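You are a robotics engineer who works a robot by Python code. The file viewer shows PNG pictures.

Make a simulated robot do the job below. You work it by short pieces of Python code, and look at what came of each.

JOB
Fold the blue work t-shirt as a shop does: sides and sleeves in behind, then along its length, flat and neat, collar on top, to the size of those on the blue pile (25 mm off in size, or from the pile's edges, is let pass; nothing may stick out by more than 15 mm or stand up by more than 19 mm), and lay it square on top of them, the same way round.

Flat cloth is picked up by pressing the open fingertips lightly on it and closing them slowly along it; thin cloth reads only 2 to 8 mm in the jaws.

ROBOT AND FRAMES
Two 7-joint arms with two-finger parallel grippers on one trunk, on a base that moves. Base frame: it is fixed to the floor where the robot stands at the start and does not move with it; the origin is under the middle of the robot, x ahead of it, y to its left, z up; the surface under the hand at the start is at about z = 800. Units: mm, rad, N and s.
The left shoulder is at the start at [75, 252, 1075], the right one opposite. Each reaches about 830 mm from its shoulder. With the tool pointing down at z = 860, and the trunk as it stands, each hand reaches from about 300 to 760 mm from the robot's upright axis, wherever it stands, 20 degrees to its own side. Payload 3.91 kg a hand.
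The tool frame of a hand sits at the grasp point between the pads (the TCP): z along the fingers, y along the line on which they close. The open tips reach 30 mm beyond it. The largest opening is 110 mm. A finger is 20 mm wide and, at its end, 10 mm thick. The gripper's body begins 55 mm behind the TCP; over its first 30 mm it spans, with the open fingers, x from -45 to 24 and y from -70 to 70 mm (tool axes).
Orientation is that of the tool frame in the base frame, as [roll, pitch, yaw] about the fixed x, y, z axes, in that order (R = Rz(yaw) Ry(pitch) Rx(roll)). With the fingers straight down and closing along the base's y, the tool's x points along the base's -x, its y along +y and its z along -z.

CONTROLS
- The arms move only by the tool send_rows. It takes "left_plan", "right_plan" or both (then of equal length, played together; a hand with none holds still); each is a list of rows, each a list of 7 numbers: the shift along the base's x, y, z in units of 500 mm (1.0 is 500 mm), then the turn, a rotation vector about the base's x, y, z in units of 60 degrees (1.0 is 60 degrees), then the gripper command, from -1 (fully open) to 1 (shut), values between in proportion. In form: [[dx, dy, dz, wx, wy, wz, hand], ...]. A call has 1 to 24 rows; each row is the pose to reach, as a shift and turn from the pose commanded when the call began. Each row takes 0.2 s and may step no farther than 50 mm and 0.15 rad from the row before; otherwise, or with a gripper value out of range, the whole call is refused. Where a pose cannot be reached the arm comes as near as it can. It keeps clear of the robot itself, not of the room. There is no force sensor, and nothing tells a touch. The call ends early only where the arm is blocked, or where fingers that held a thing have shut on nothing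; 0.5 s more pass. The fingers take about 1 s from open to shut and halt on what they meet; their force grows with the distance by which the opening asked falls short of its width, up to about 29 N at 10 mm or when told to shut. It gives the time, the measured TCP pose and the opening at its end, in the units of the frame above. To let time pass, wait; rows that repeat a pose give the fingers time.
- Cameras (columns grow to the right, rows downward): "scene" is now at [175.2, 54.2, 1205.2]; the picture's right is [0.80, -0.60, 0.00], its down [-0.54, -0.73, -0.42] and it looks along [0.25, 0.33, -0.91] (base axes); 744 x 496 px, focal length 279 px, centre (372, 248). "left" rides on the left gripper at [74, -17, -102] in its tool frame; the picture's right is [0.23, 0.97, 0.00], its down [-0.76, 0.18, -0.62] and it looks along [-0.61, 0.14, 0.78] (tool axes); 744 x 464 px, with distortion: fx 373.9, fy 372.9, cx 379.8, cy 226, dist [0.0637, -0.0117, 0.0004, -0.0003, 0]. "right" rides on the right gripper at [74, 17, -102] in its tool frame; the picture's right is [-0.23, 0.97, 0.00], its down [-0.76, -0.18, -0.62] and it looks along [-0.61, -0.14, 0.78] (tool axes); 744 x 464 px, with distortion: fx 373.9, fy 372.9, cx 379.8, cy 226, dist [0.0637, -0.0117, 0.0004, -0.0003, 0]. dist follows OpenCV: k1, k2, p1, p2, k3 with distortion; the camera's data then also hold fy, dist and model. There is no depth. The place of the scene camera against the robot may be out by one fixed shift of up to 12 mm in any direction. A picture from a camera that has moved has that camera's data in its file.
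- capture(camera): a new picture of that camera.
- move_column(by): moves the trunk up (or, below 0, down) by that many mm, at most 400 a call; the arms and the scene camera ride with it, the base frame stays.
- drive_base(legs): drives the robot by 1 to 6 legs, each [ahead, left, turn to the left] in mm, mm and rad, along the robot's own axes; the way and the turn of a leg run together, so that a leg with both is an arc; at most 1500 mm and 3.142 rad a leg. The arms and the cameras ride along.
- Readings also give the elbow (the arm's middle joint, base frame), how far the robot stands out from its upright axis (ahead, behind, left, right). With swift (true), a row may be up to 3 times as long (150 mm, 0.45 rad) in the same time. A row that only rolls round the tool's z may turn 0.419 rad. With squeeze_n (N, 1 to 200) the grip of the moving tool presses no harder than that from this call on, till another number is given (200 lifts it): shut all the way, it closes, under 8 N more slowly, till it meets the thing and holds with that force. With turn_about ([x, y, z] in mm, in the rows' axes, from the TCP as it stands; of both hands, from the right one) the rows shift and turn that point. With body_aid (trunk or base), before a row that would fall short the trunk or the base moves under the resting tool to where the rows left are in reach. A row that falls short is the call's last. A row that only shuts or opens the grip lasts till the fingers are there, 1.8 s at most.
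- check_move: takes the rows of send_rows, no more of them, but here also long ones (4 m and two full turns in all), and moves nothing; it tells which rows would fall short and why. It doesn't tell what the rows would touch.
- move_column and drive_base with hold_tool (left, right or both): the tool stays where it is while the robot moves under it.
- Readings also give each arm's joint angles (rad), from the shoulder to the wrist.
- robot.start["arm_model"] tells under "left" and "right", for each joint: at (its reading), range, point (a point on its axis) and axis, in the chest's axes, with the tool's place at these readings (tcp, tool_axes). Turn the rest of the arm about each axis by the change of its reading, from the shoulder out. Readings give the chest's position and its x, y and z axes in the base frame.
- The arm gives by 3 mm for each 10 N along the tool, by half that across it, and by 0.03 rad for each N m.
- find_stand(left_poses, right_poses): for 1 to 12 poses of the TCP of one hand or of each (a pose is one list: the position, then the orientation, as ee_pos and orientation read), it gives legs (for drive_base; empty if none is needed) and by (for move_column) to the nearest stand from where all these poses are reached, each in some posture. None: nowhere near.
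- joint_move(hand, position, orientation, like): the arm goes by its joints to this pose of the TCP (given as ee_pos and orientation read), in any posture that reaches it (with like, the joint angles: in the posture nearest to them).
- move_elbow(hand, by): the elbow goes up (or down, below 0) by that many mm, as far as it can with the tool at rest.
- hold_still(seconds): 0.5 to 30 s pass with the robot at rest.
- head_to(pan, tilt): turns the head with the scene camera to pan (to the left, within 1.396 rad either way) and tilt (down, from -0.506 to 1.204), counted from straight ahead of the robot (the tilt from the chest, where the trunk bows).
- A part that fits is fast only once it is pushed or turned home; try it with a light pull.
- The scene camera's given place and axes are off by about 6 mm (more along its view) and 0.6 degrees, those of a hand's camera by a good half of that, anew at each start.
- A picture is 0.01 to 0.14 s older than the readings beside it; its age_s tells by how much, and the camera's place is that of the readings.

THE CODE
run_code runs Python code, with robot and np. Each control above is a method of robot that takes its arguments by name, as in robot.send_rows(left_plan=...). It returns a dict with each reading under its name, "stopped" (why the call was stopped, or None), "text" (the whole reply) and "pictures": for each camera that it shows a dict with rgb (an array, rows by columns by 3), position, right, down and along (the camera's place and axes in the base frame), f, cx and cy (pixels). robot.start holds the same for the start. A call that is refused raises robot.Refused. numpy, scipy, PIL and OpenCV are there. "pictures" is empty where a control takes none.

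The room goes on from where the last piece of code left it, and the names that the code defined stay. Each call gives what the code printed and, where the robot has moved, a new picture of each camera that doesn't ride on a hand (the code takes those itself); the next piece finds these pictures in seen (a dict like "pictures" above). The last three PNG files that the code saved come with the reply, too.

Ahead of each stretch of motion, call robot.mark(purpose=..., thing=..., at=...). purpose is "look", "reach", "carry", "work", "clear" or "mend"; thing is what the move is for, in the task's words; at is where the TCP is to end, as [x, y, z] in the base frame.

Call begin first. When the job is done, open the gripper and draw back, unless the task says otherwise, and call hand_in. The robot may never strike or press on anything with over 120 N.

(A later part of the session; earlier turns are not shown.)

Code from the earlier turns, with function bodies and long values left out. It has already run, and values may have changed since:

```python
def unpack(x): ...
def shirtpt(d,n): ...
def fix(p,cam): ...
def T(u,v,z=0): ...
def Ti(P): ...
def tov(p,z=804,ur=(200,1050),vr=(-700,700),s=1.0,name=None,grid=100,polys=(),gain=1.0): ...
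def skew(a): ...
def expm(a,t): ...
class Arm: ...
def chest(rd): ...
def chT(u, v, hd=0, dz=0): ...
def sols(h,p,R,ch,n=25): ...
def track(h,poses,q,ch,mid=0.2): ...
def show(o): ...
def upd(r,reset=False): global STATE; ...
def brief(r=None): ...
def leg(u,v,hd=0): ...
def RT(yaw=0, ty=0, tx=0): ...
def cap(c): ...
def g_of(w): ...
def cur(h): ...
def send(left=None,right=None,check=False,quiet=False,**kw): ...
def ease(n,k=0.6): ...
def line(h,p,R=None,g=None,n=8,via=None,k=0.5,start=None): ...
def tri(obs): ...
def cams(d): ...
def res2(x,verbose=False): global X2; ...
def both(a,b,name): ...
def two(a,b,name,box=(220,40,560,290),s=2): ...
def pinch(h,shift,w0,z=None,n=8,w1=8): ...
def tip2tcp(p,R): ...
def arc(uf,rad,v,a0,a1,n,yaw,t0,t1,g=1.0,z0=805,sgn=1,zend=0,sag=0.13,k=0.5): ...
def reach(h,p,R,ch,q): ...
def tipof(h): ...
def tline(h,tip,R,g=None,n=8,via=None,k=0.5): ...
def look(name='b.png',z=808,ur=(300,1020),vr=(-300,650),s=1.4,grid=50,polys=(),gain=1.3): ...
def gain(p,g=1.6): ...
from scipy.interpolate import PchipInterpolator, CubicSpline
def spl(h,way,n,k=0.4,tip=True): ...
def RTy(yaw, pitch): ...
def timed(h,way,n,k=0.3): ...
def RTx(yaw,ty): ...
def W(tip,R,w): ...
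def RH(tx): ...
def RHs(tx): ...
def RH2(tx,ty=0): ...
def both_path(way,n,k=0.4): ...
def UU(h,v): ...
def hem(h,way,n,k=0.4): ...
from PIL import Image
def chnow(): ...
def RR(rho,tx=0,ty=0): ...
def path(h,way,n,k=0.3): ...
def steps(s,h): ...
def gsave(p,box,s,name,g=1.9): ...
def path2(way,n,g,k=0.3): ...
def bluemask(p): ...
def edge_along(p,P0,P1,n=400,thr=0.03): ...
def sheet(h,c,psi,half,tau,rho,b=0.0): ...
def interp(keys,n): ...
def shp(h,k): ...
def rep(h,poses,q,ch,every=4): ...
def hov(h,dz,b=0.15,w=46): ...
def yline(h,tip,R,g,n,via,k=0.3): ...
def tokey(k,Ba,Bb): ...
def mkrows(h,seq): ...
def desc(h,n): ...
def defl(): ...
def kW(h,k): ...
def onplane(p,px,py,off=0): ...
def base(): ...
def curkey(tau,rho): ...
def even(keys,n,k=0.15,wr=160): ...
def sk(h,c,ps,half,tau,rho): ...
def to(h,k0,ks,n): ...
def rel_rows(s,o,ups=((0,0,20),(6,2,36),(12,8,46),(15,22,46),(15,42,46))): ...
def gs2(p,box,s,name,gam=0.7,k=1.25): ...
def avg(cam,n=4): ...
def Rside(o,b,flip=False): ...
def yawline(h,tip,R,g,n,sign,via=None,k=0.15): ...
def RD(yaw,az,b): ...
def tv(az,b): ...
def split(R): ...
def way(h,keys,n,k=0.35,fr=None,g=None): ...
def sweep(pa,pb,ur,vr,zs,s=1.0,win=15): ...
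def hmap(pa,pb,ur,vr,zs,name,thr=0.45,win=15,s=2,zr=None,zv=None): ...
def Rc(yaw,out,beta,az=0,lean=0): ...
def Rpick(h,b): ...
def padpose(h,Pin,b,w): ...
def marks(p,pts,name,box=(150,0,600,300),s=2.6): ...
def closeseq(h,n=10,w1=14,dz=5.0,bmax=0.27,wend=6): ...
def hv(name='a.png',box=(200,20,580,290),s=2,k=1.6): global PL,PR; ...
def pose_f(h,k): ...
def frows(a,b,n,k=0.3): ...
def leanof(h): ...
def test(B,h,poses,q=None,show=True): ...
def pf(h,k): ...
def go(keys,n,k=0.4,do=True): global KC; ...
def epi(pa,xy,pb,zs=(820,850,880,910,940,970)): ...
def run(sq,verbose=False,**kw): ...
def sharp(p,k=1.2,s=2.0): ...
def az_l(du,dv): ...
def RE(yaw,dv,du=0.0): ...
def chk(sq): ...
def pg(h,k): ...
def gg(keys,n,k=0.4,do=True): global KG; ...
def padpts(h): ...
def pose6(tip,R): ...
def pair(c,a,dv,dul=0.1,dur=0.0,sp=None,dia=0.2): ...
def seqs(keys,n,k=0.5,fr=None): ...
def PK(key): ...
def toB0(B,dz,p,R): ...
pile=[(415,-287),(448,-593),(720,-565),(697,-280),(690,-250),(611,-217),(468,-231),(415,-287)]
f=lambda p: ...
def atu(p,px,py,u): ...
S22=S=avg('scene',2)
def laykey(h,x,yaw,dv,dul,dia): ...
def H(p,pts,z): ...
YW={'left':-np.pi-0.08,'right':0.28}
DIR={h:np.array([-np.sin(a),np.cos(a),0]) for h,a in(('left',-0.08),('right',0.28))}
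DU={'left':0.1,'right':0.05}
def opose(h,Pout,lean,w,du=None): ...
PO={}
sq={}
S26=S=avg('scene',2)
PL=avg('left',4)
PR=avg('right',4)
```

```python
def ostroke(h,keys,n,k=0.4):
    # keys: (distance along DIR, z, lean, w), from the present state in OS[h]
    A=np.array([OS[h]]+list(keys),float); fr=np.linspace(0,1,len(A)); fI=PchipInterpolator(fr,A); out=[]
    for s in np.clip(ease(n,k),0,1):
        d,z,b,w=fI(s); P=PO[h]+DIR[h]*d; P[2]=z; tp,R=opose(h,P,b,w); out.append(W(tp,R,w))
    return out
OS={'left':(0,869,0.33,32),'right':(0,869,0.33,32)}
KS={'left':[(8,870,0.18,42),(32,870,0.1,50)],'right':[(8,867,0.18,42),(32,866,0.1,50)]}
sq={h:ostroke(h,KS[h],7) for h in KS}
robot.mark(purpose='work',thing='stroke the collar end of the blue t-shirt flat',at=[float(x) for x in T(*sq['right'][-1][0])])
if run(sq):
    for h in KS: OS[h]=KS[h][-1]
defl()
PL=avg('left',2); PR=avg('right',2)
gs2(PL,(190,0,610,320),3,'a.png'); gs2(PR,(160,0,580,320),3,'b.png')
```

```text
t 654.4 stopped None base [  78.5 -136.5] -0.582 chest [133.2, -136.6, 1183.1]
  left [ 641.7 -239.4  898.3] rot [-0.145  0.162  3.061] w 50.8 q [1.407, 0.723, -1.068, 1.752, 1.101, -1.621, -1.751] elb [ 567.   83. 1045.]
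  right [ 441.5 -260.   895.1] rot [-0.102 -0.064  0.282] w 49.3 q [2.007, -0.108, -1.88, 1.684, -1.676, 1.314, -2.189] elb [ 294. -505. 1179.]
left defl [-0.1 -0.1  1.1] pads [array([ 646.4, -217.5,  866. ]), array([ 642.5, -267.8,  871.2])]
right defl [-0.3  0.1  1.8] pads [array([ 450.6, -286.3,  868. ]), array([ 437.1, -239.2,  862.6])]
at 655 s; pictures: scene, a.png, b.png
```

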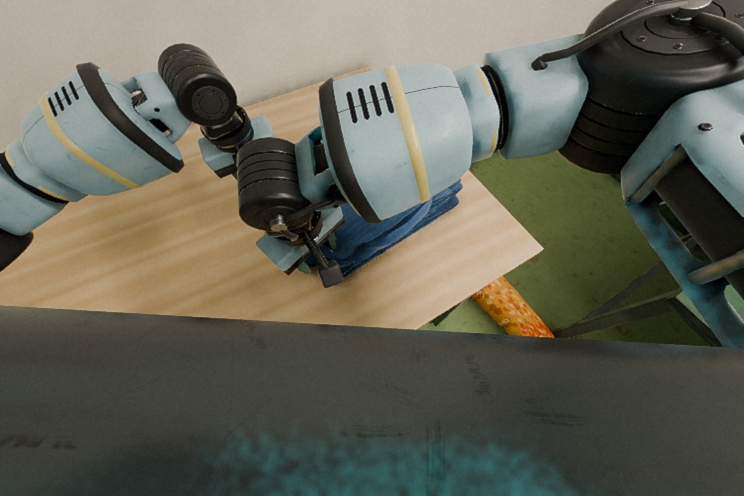

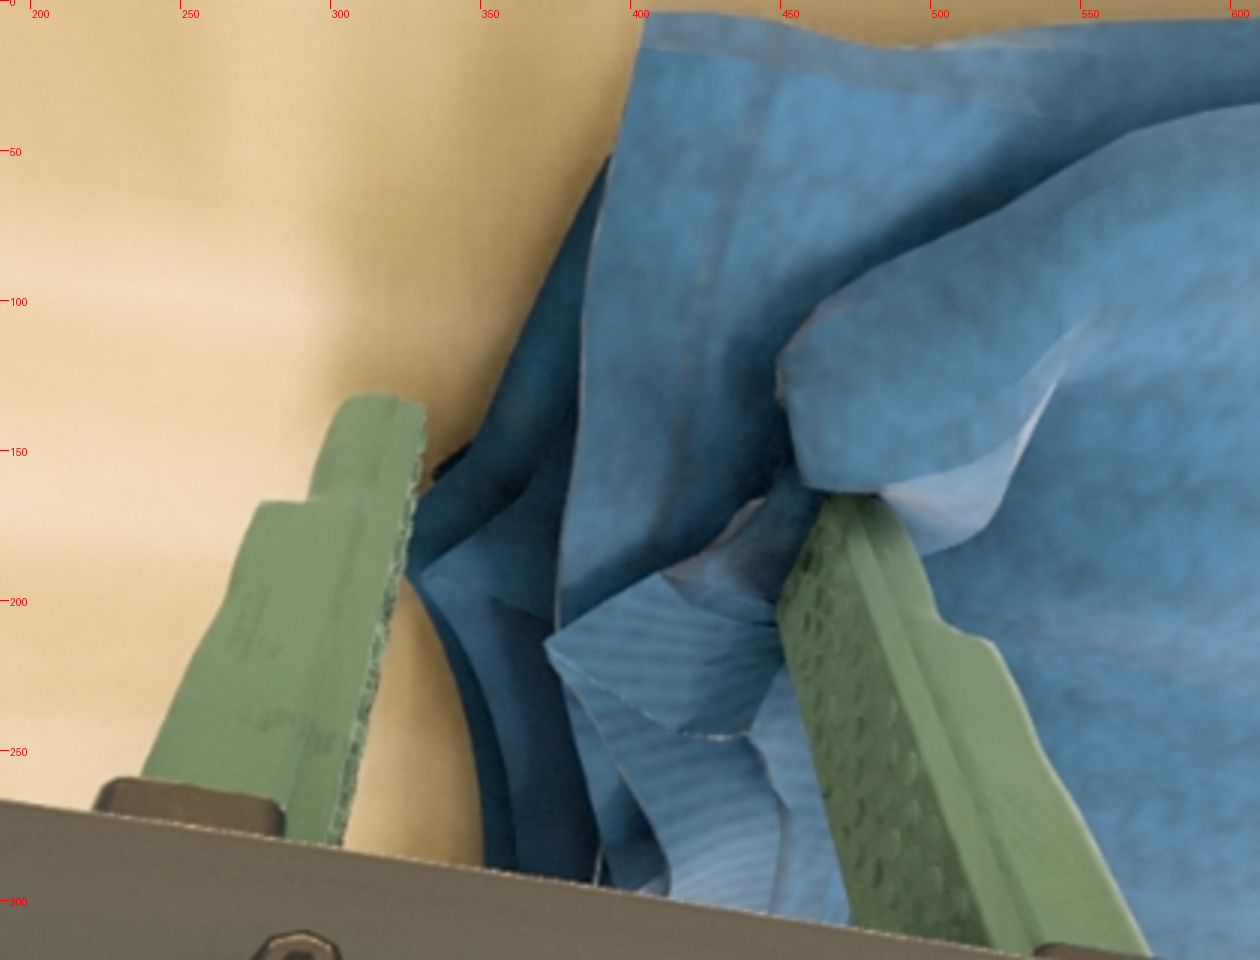

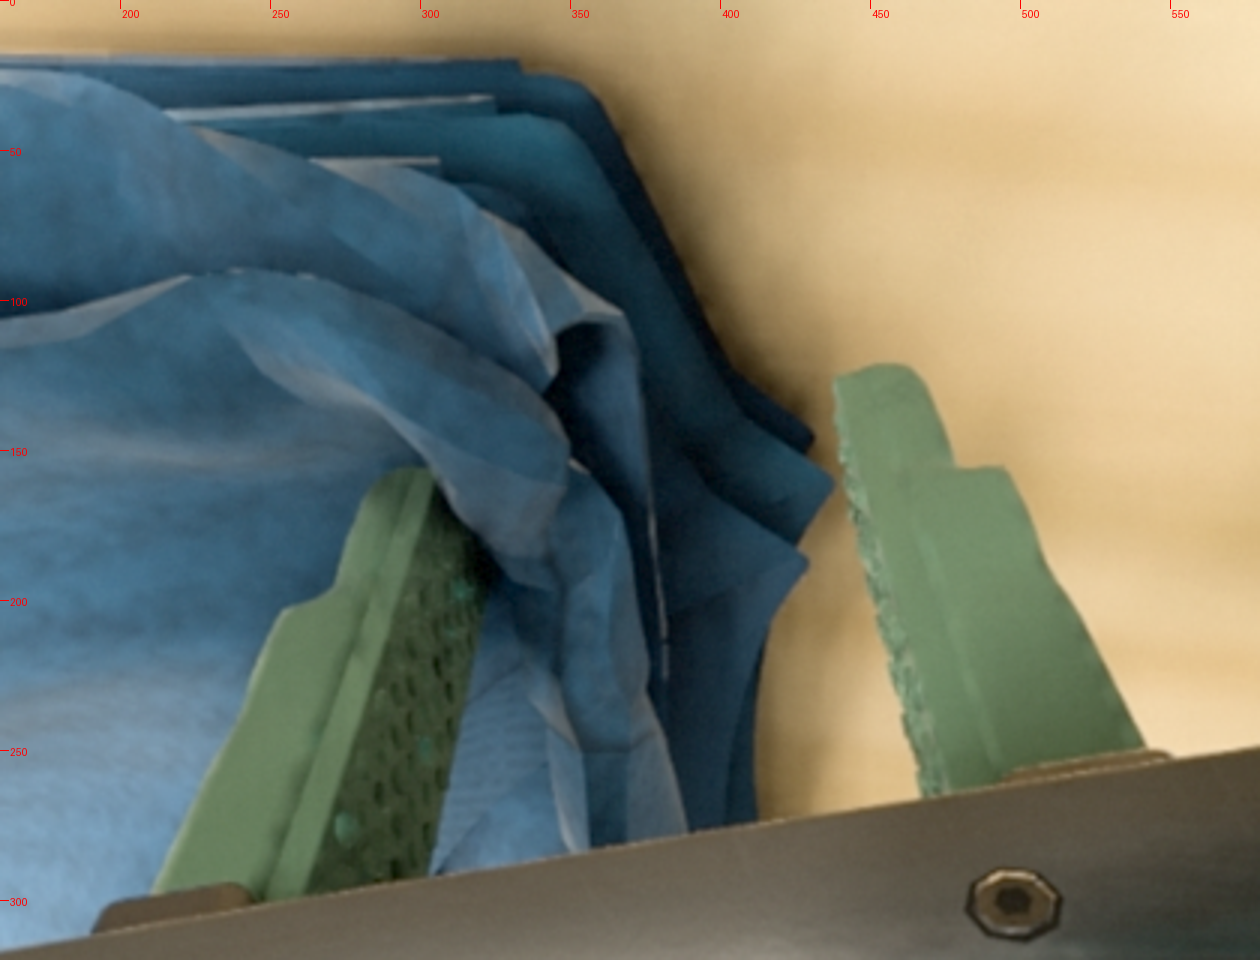

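```python
KS={'left':[(34,877,0.1,50),(52,876,0.1,50),(72,874,0.1,50)],'right':[(34,874,0.1,50),(54,873,0.1,50),(76,870,0.1,50)]}
sq={h:ostroke(h,KS[h],9) for h in KS}
if run(sq):
    for h in KS: OS[h]=KS[h][-1]
defl()
PL=avg('left',2); PR=avg('right',2)
gs2(PL,(260,0,744,340),2.7,'a.png'); gs2(PR,(0,0,484,340),2.7,'b.png')
```

```text
t 660.4 stopped None base [  78.4 -136.4] -0.582 chest [133.3, -136.5, 1183.1]
  left [ 645.2 -199.4  901.8] rot [-0.143  0.161  3.061] w 50.4 q [1.372, 0.836, -1.038, 1.838, 1.134, -1.611, -1.773] elb [ 563.  120. 1052.]
  right [ 429.5 -216.4  897.8] rot [-0.099 -0.064  0.282] w 49.0 q [2.0, -0.204, -1.862, 1.674, -1.67, 1.337, -2.105] elb [ 305. -474. 1177.]
left defl [ 0.1 -0.   0.6] pads [array([ 649.8, -177.6,  869.6]), array([ 645.9, -227.6,  874.6])]
right defl [-0.1  1.5  0.5] pads [array([ 438.6, -242.4,  870.6]), array([ 425.1, -195.6,  865.4])]
at 660 s; pictures: scene, a.png, b.png
```

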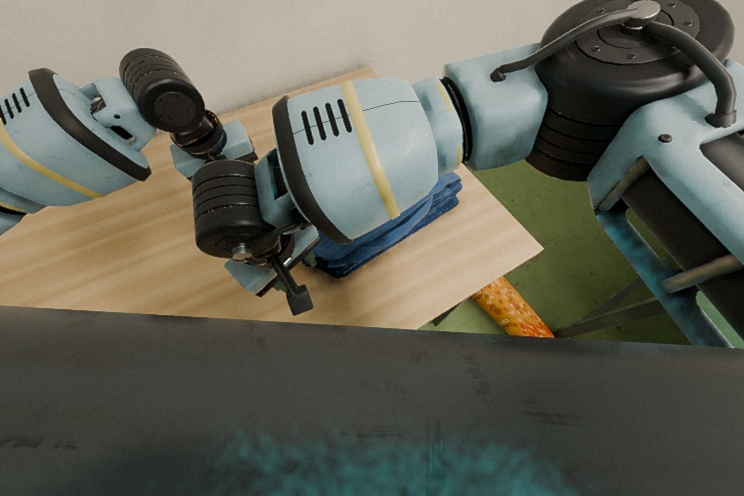

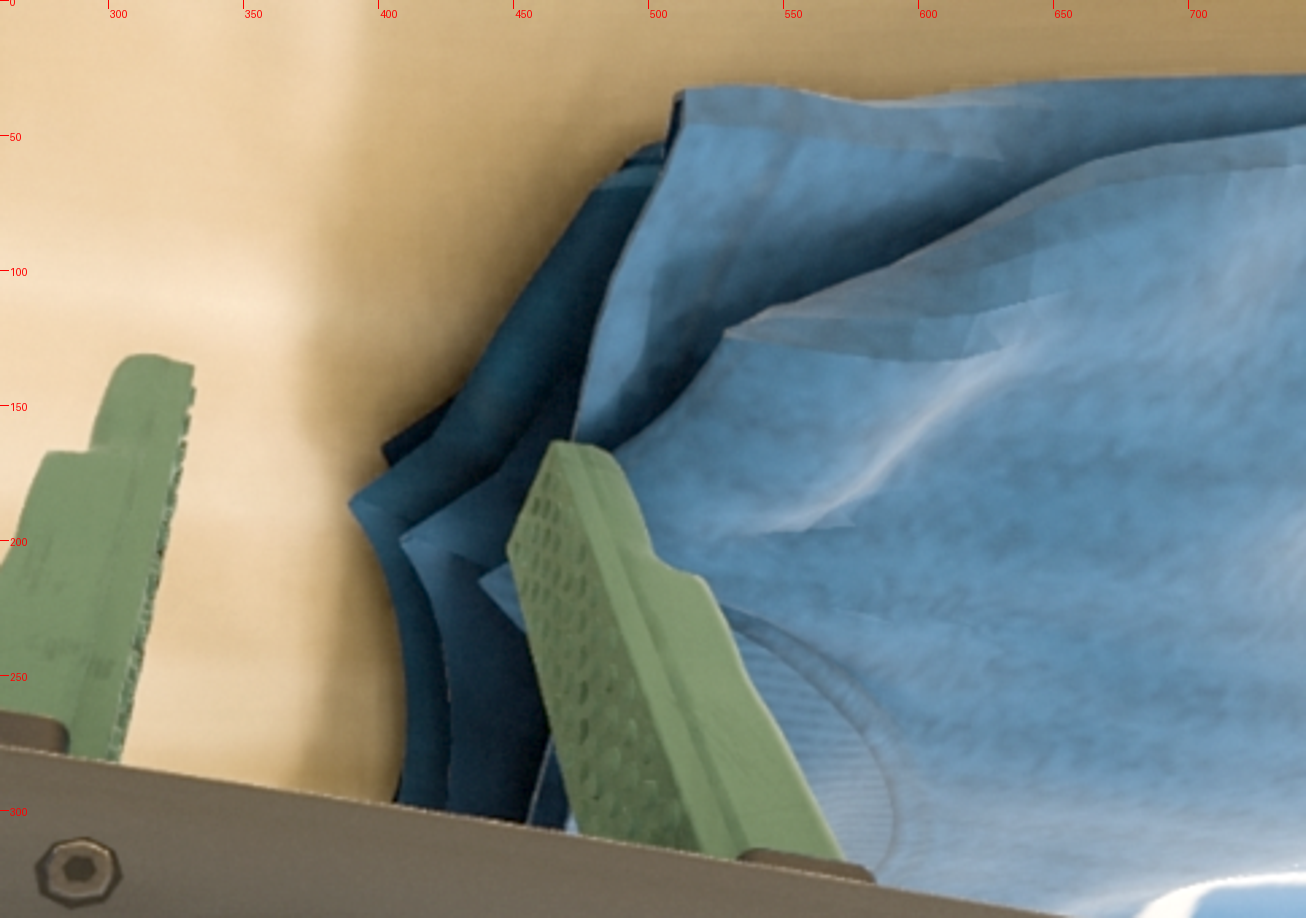

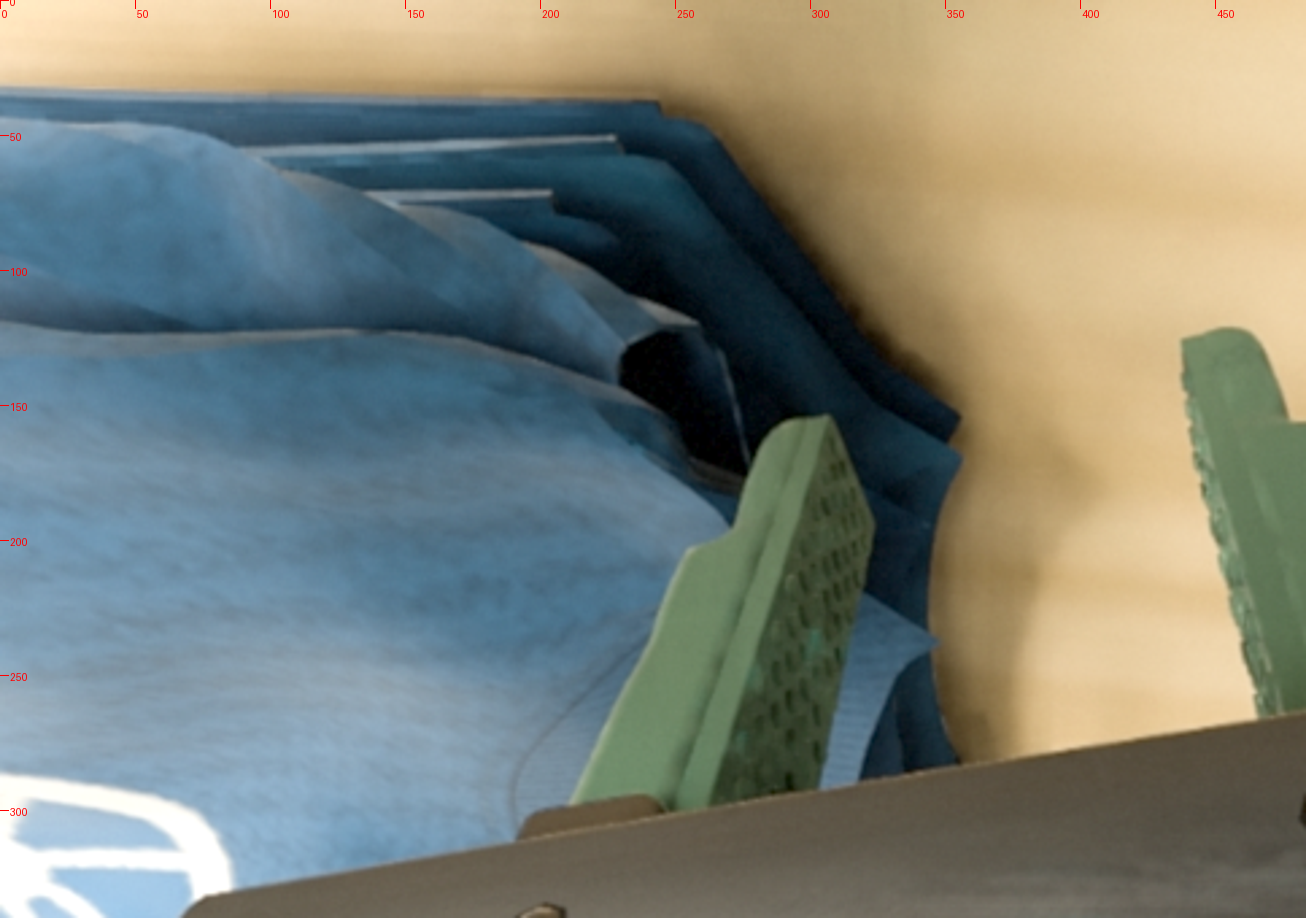

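```python
PL27,PR27=PL,PR
robot.mark(purpose='look',thing='the blue t-shirt on the pile, to measure it',at=[float(x) for x in T(470,-410,1090)])
sq={'left':way('left',[([655,-225,960],-np.pi-0.05,-1.2,0.12),([668,-385,1055],-np.pi+0.1,-1.3,0.15)],12,k=0.6),
    'right':way('right',[([440,-245,960],0.25,-1.5,0.08),([468,-410,1055],0.2,-1.5,0.02)],12,k=0.6)}
print({h:steps(sq[h],h) for h in sq})
run(sq)
S28=S=avg('scene',3); PL28=PL=avg('left',5); PR28=PR=avg('right',5)
gs2(PL,(60,0,744,330),2,'a.png'); gs2(PR,(0,0,684,330),2,'b.png')
```

```text
{'left': array([38.407,  0.033]), 'right': array([40.133,  0.016])}
t 663.3 stopped None base [  78.4 -136.3] -0.582 chest [133.8, -136.1, 1182.3]
  left [ 667.6 -379.8 1085.2] rot [ 0.048 -0.221 -3.034] w 50.4 q [1.916, 0.3, -1.124, 1.148, 1.325, -1.791, -1.672] elb [ 575.  -75. 1169.]
  right [ 467.9 -408.3 1085.8] rot [-0.023 -0.     0.199] w 49.0 q [2.213, 0.239, -1.576, 1.583, -1.353, 1.632, -2.576] elb [ 226. -596. 1254.]
at 663 s; pictures: scene, a.png, b.png
```

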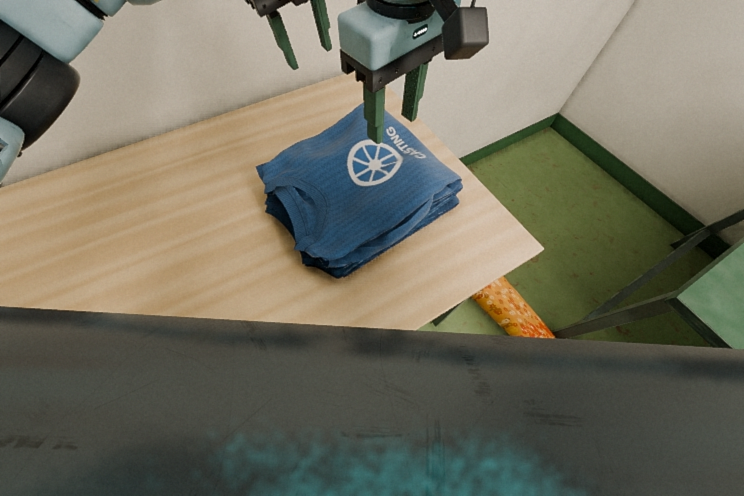

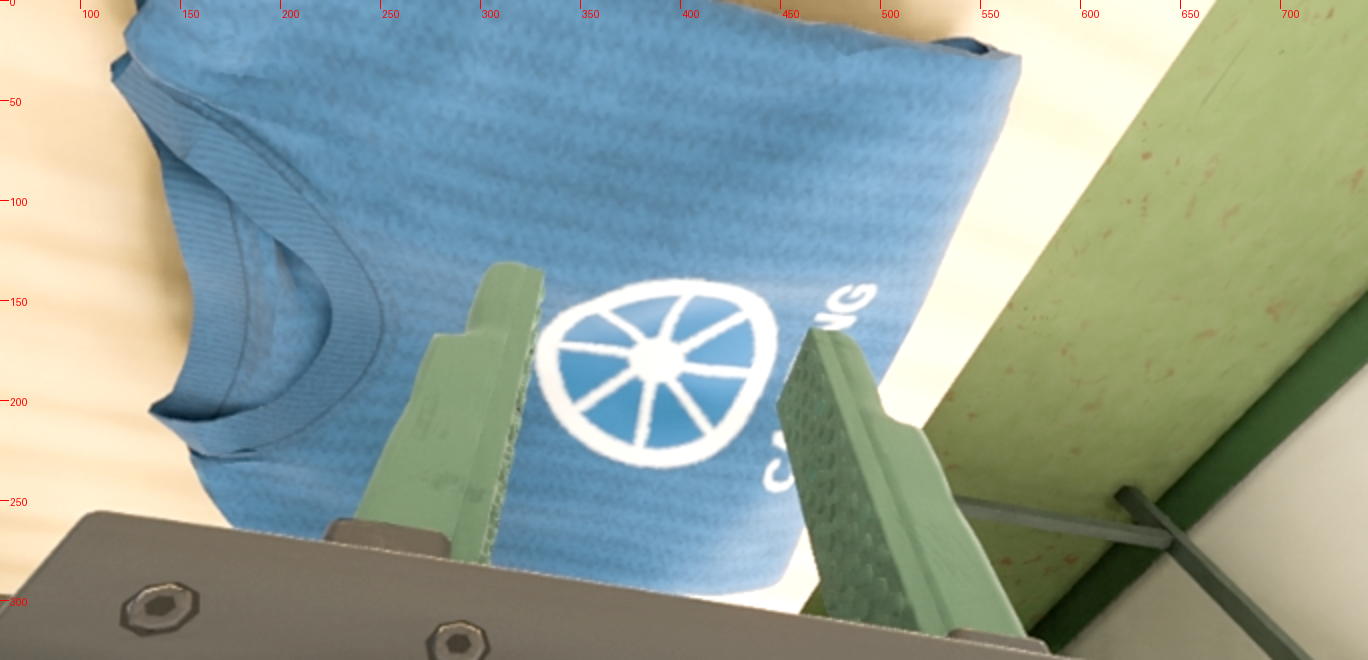

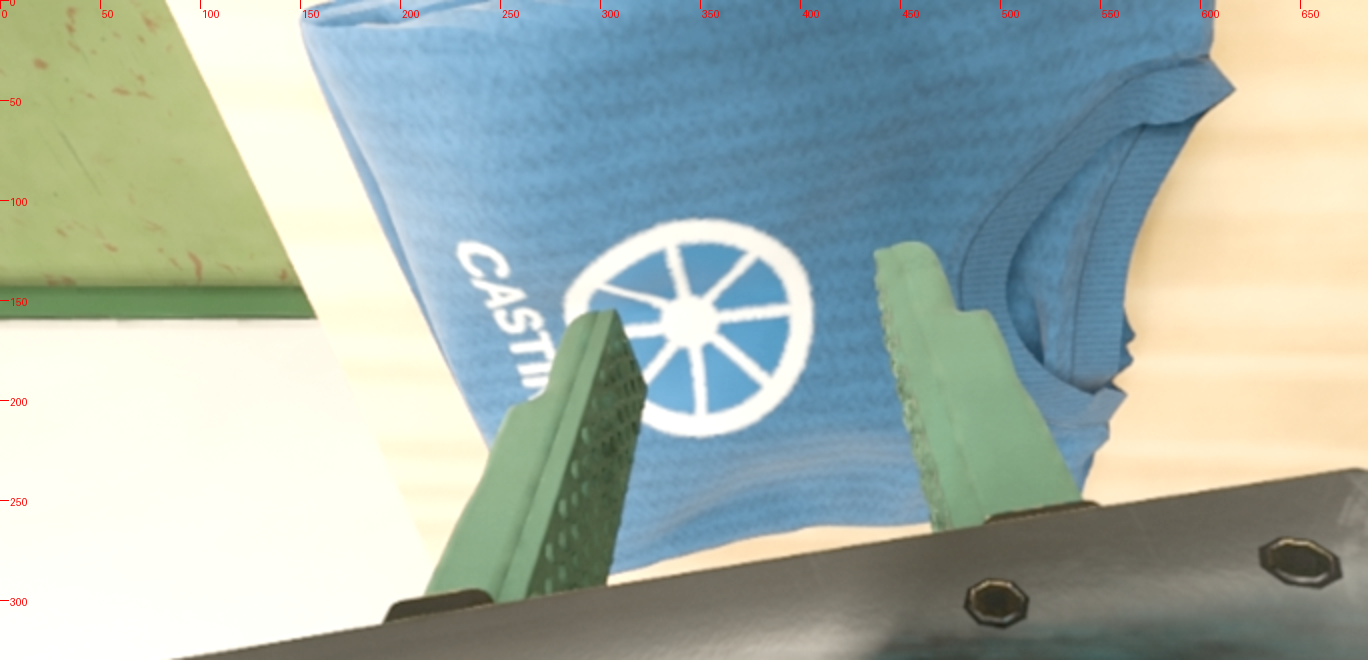

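```python
S28=S=avg('scene',8)
gs2(S,(240,85,480,290),5.5,'a.png')
Z,Cc=hmap(PL28,PR28,(400,740),(-610,-200),list(range(846,916,2)),'b.png',thr=0.35,win=19,s=2,zr=(855,905))
print('logo',tri([(PL28,387,179),(PR28,344,160),(S,374,163)]),tri([(PL28,387,179),(PR28,344,160)]))
print('near tip',tri([(PL28,134,205),(PR28,617,44)]),'far tip',tri([(PL28,115,39),(PR28,563,197)]))
print('neck',tri([(PL28,225,157),(PR28,503,143)]),'C',tri([(PL28,452,244),(PR28,235,122)]))
```

```text
logo (array([ 567.3, -445.5,  880.2]), [array([-2.5, -0.6]), array([0. , 3.1]), array([1.5, 0.6])]) (array([ 565.9, -447.2,  877.9]), [array([-1.7, -0.3]), array([-1.7,  0.5])])
near tip (array([ 477.5, -231.7,  867.6]), [array([-2. ,  0.4]), array([-2.4,  0.2])]) far tip (array([ 620.3, -228.1,  864.3]), [array([-0.1, -0. ]), array([-0.1, -0. ])])
neck (array([ 552.3, -303.9,  876.5]), [array([-1.8,  0.1]), array([-1.7,  0.1])]) C (array([ 519.2, -530.4,  900.2]), [array([-3.6, -1.1]), array([-4.6,  1.8])])
at 663 s; pictures: a.png, b.png
```

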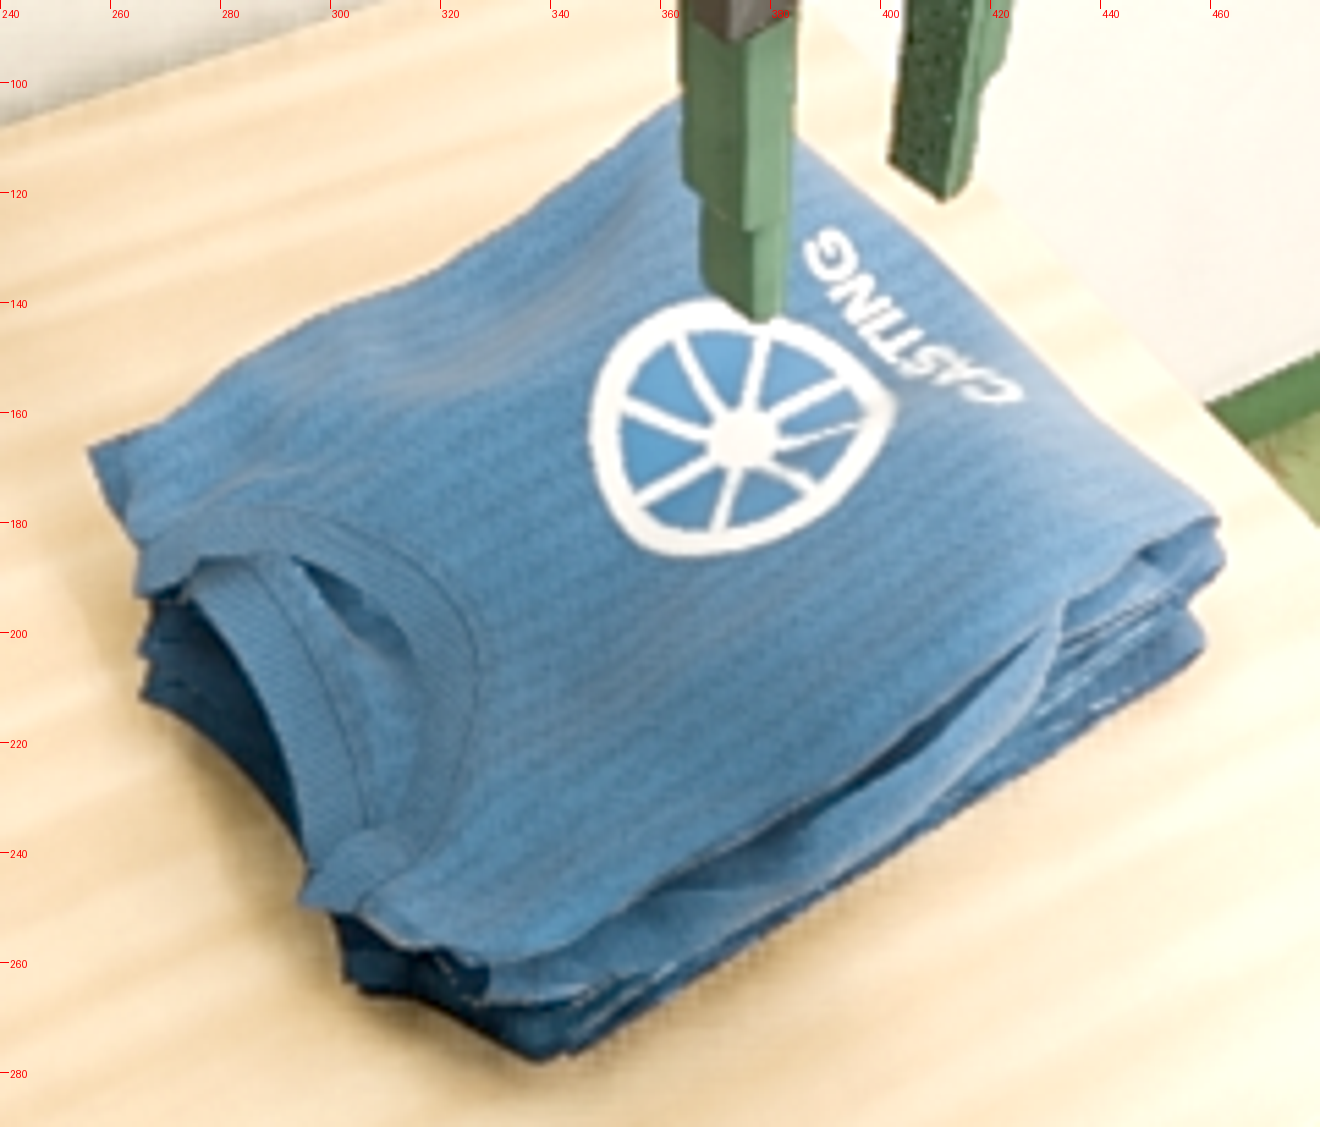

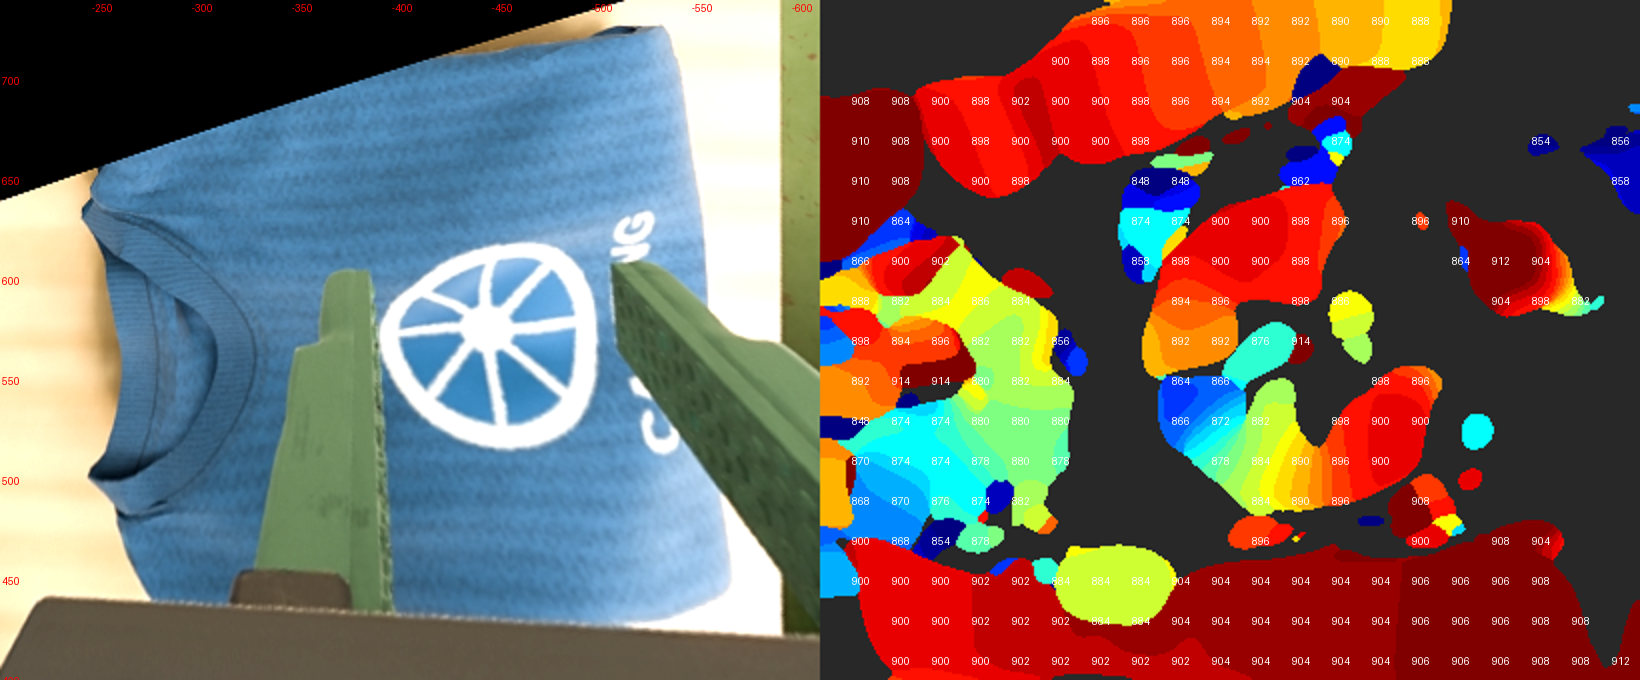

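```python
print('far shoulder corner',tri([(PL27,528,124),(S,264,175)]),'far hem corner',tri([(PL27,513,33),(S,256,167)]))
print('far fold corner',tri([(PL28,570,29),(S,368,100)]),'near fold corner',tri([(PR28,151,13),(S,461,179)]))
tov(S,z=872,ur=(380,760),vr=(-630,-190),s=2.4,name='a.png',grid=50,gain=1.6,polys=[pile])
Z,Cc=hmap(PL27,PL28,(560,730),(-420,-210),list(range(846,916,2)),'b.png',thr=0.4,win=17,s=3,zr=(855,905))
Z,Cc=hmap(PR27,PR28,(400,600),(-460,-210),list(range(846,916,2)),'c.png',thr=0.4,win=17,s=3,zr=(855,905))
```

```text
far shoulder corner (array([ 665.6, -247.4,  868.8]), [array([-19.2,   2.7]), array([ 1.8, -2.8])]) far hem corner (array([ 695.4, -237.1,  864. ]), [array([-7.7,  1.6]), array([ 0.7, -1. ])])
far fold corner (array([ 727.2, -524.7,  897.4]), [array([-7.6, -3.2]), array([ 1.9, -2. ])]) near fold corner (array([ 444.7, -563.9,  890.4]), [array([2.3, 1. ]), array([ 0.7, -0.1])])
at 663 s; pictures: a.png, b.png, c.png
```

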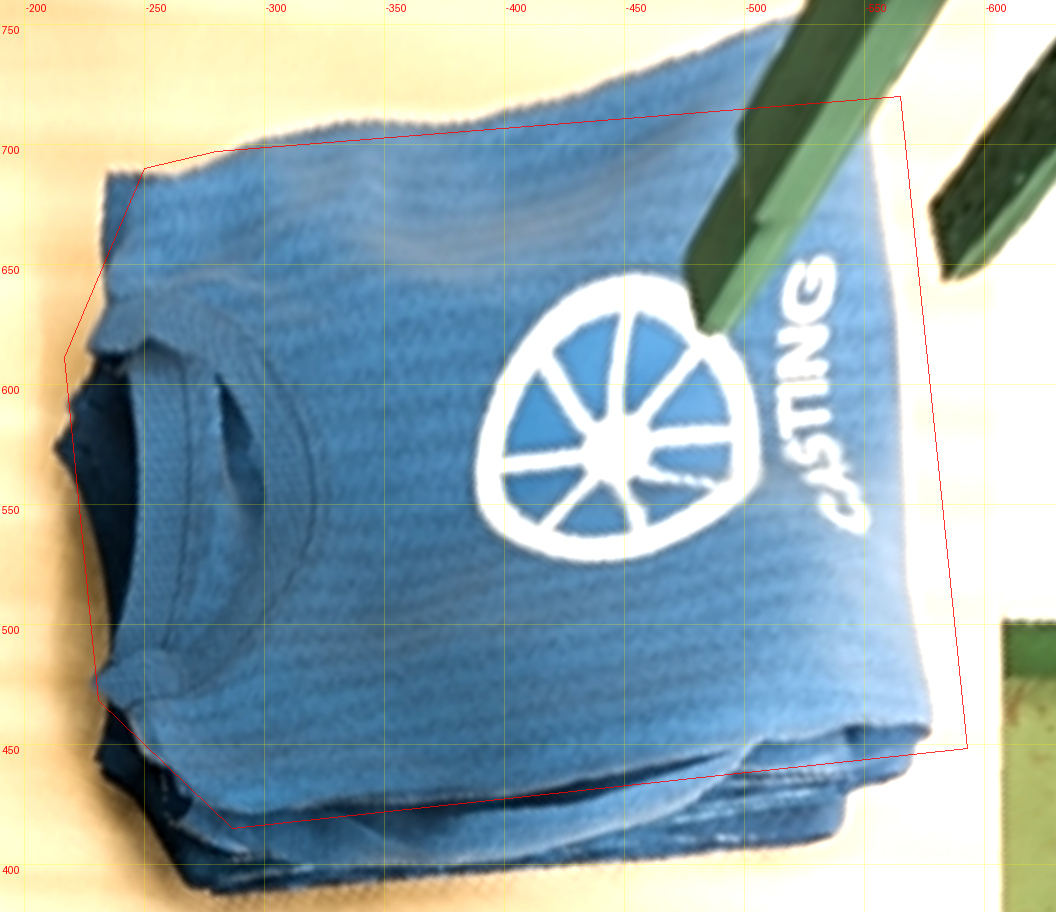

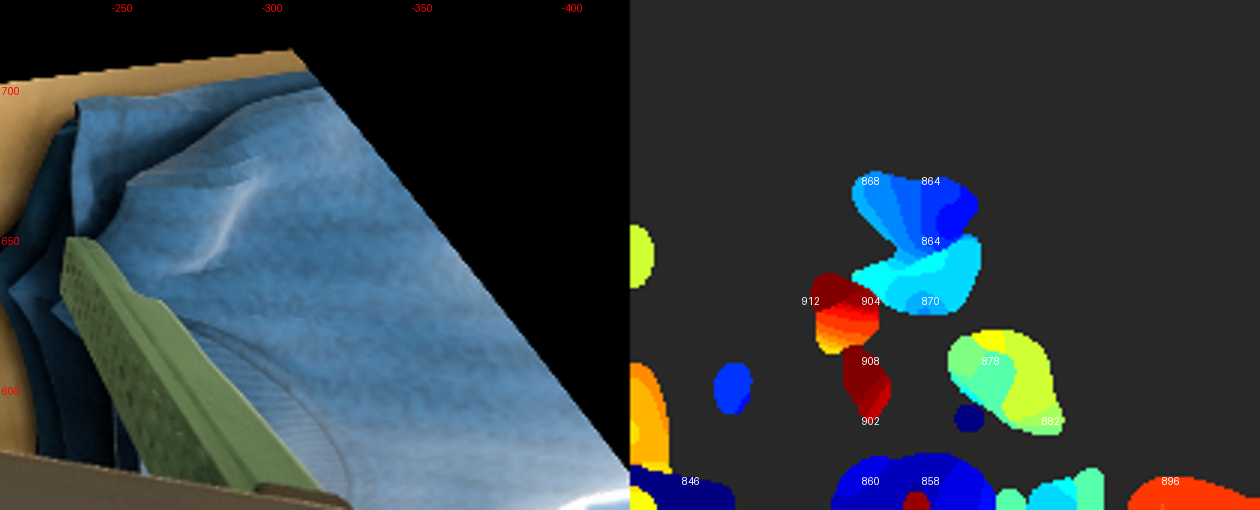

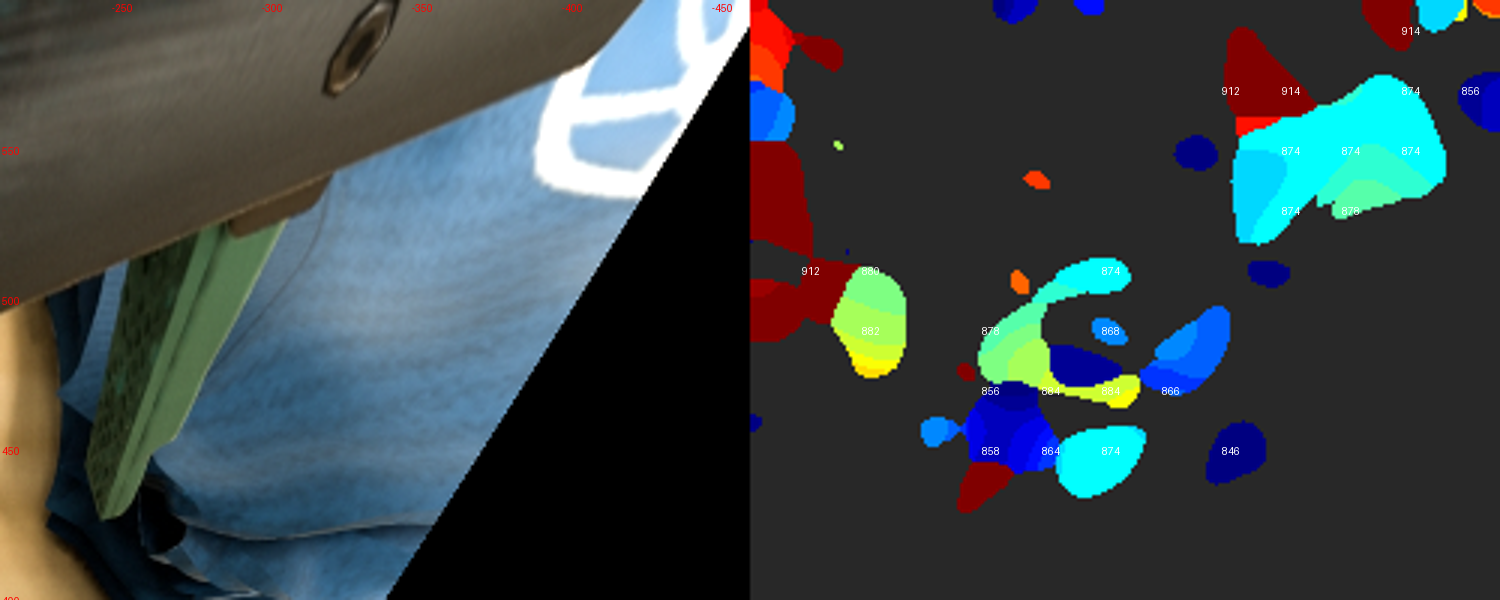

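```python
def fp(tip,yaw,lean,w):
    R=RD(yaw,yaw,lean); return W(np.array(tip,float),R,w)
YA=-np.pi/2+0.13
PA={'left':np.array([667,-517,871.]),'right':np.array([500,-538,865.])}; LA={'left':0.55,'right':0.3}
sq={'left':way('left',[([668,-480,960],YA-0.35,YA,0.45),(PA['left']+[0,6,42],YA,YA,LA['left'])],16,k=0.6,g=g_of(58),fr=[0.65,1]),
    'right':way('right',[([485,-500,960],YA+0.35,YA,0.22),(PA['right']+[0,6,48],YA,YA,LA['right'])],16,k=0.6,g=g_of(58),fr=[0.65,1])}
print({h:steps(sq[h],h) for h in sq})
ex={h:sq[h]+[fp(PA[h],YA,LA[h],58),fp(PA[h]+[-3,-20,0],YA,LA[h],58),fp(PA[h]+[-3,-45,0],YA,LA[h],58)] for h in sq}
print(chk(ex))
```

```text
{'left': array([15.974,  0.158]), 'right': array([15.776,  0.16 ])}
every row is in reach
at 663 s; pictures: scene
```

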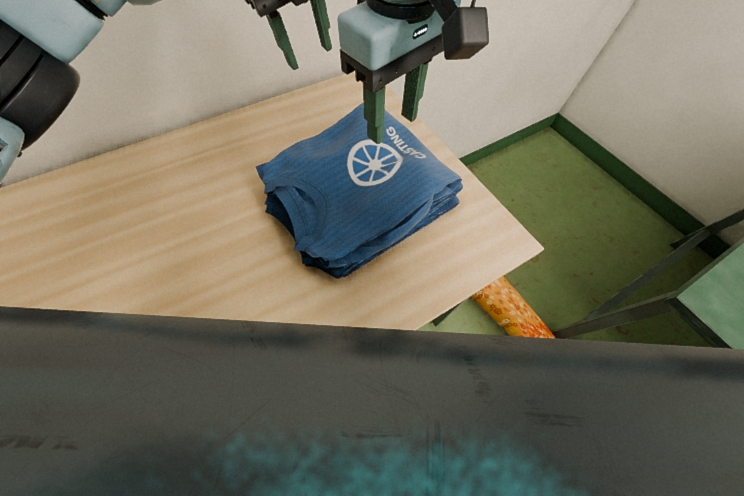

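```python
sq={'left':way('left',[([672,-480,960],YA-0.35,YA,0.45),(PA['left']+[0,6,44],YA,YA,LA['left'])],18,k=0.55,g=g_of(58),fr=[0.68,1]),
    'right':way('right',[([485,-500,960],YA+0.35,YA,0.22),(PA['right']+[0,6,50],YA,YA,LA['right'])],18,k=0.55,g=g_of(58),fr=[0.68,1])}
robot.mark(purpose='work',thing='flatten the fold end of the blue t-shirt and draw it to the end of the pile',at=[float(x) for x in T(*fp(PA['right']+[-3,-30,0],YA,0.3,58)[0])])
run(sq)
S29=S=avg('scene',3); PL29=PL=avg('left',3); PR29=PR=avg('right',3)
gs2(PL,(0,0,744,320),1.8,'a.png'); gs2(PR,(0,0,744,320),1.8,'b.png')
```

```text
t 667.4 stopped None base [  78.4 -136.4] -0.582 chest [133.7, -136.4, 1182.3]
  left [ 665.7 -494.5  940.6] rot [-0.399 -0.451 -1.404] w 56.3 q [1.573, 0.131, -0.969, 0.988, 1.038, -1.222, -0.199] elb [ 535. -114. 1061.]
  right [ 498.9 -521.5  944.1] rot [-0.221 -0.244 -1.426] w 57.7 q [2.094, 0.253, -1.901, 1.463, -1.684, 1.435, -1.063] elb [ 229. -605. 1206.]
at 667 s; pictures: scene, a.png, b.png
```

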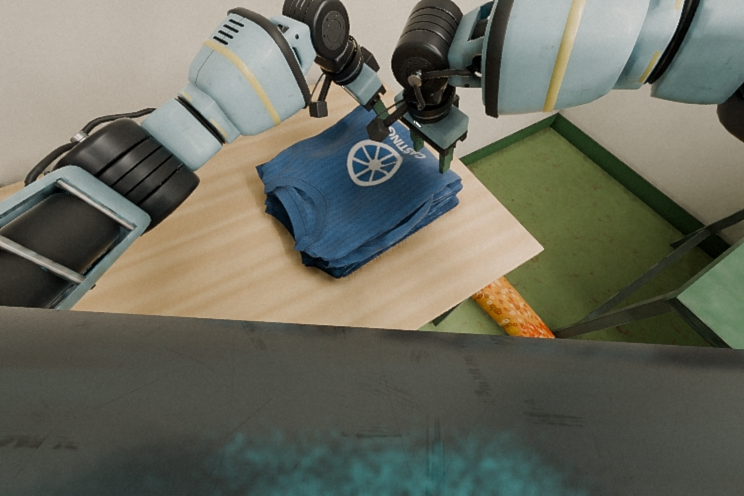

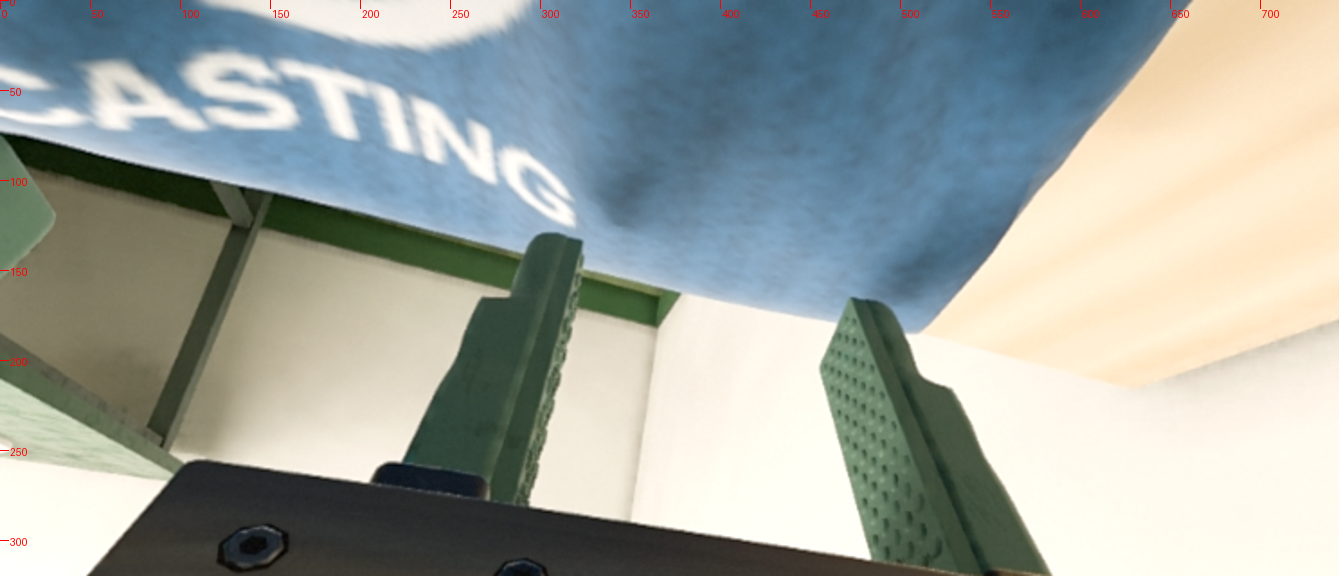

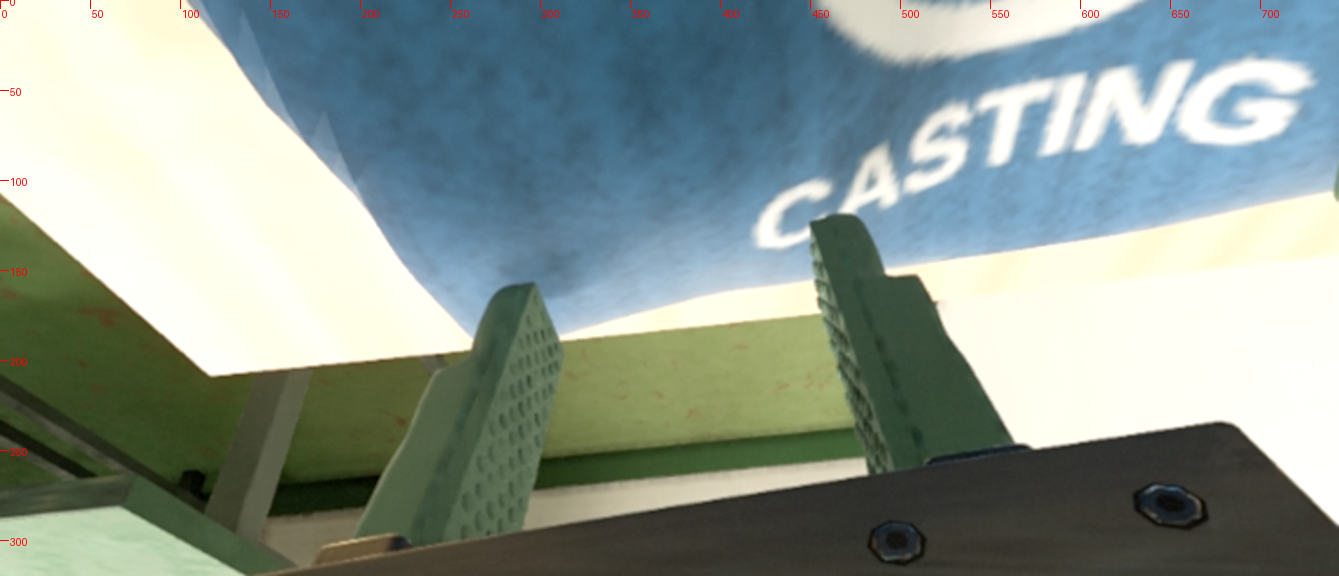

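```python
sq={h:line(h,*fp(PA[h],YA,LA[h],58),n=5,k=0.7) for h in PA}
run(sq,quiet=True); defl()
S30=S=avg('scene',3); PL=avg('left',2); PR=avg('right',2)
gs2(S,(240,85,480,290),5,'a.png'); two(dict(PL,rgb=f(PL)),dict(PR,rgb=f(PR)),'b.png',(0,0,744,300),1)
```

```text
left defl [-0.1  1.3  3.9] pads [array([ 638.9, -519.4,  874.9]), array([ 695.1, -512.3,  875.2])]
right defl [0.1 2.1 6.6] pads [array([ 471.6, -539.9,  871.7]), array([ 528.8, -532.2,  871.7])]
at 670 s; pictures: scene, a.png, b.png
```

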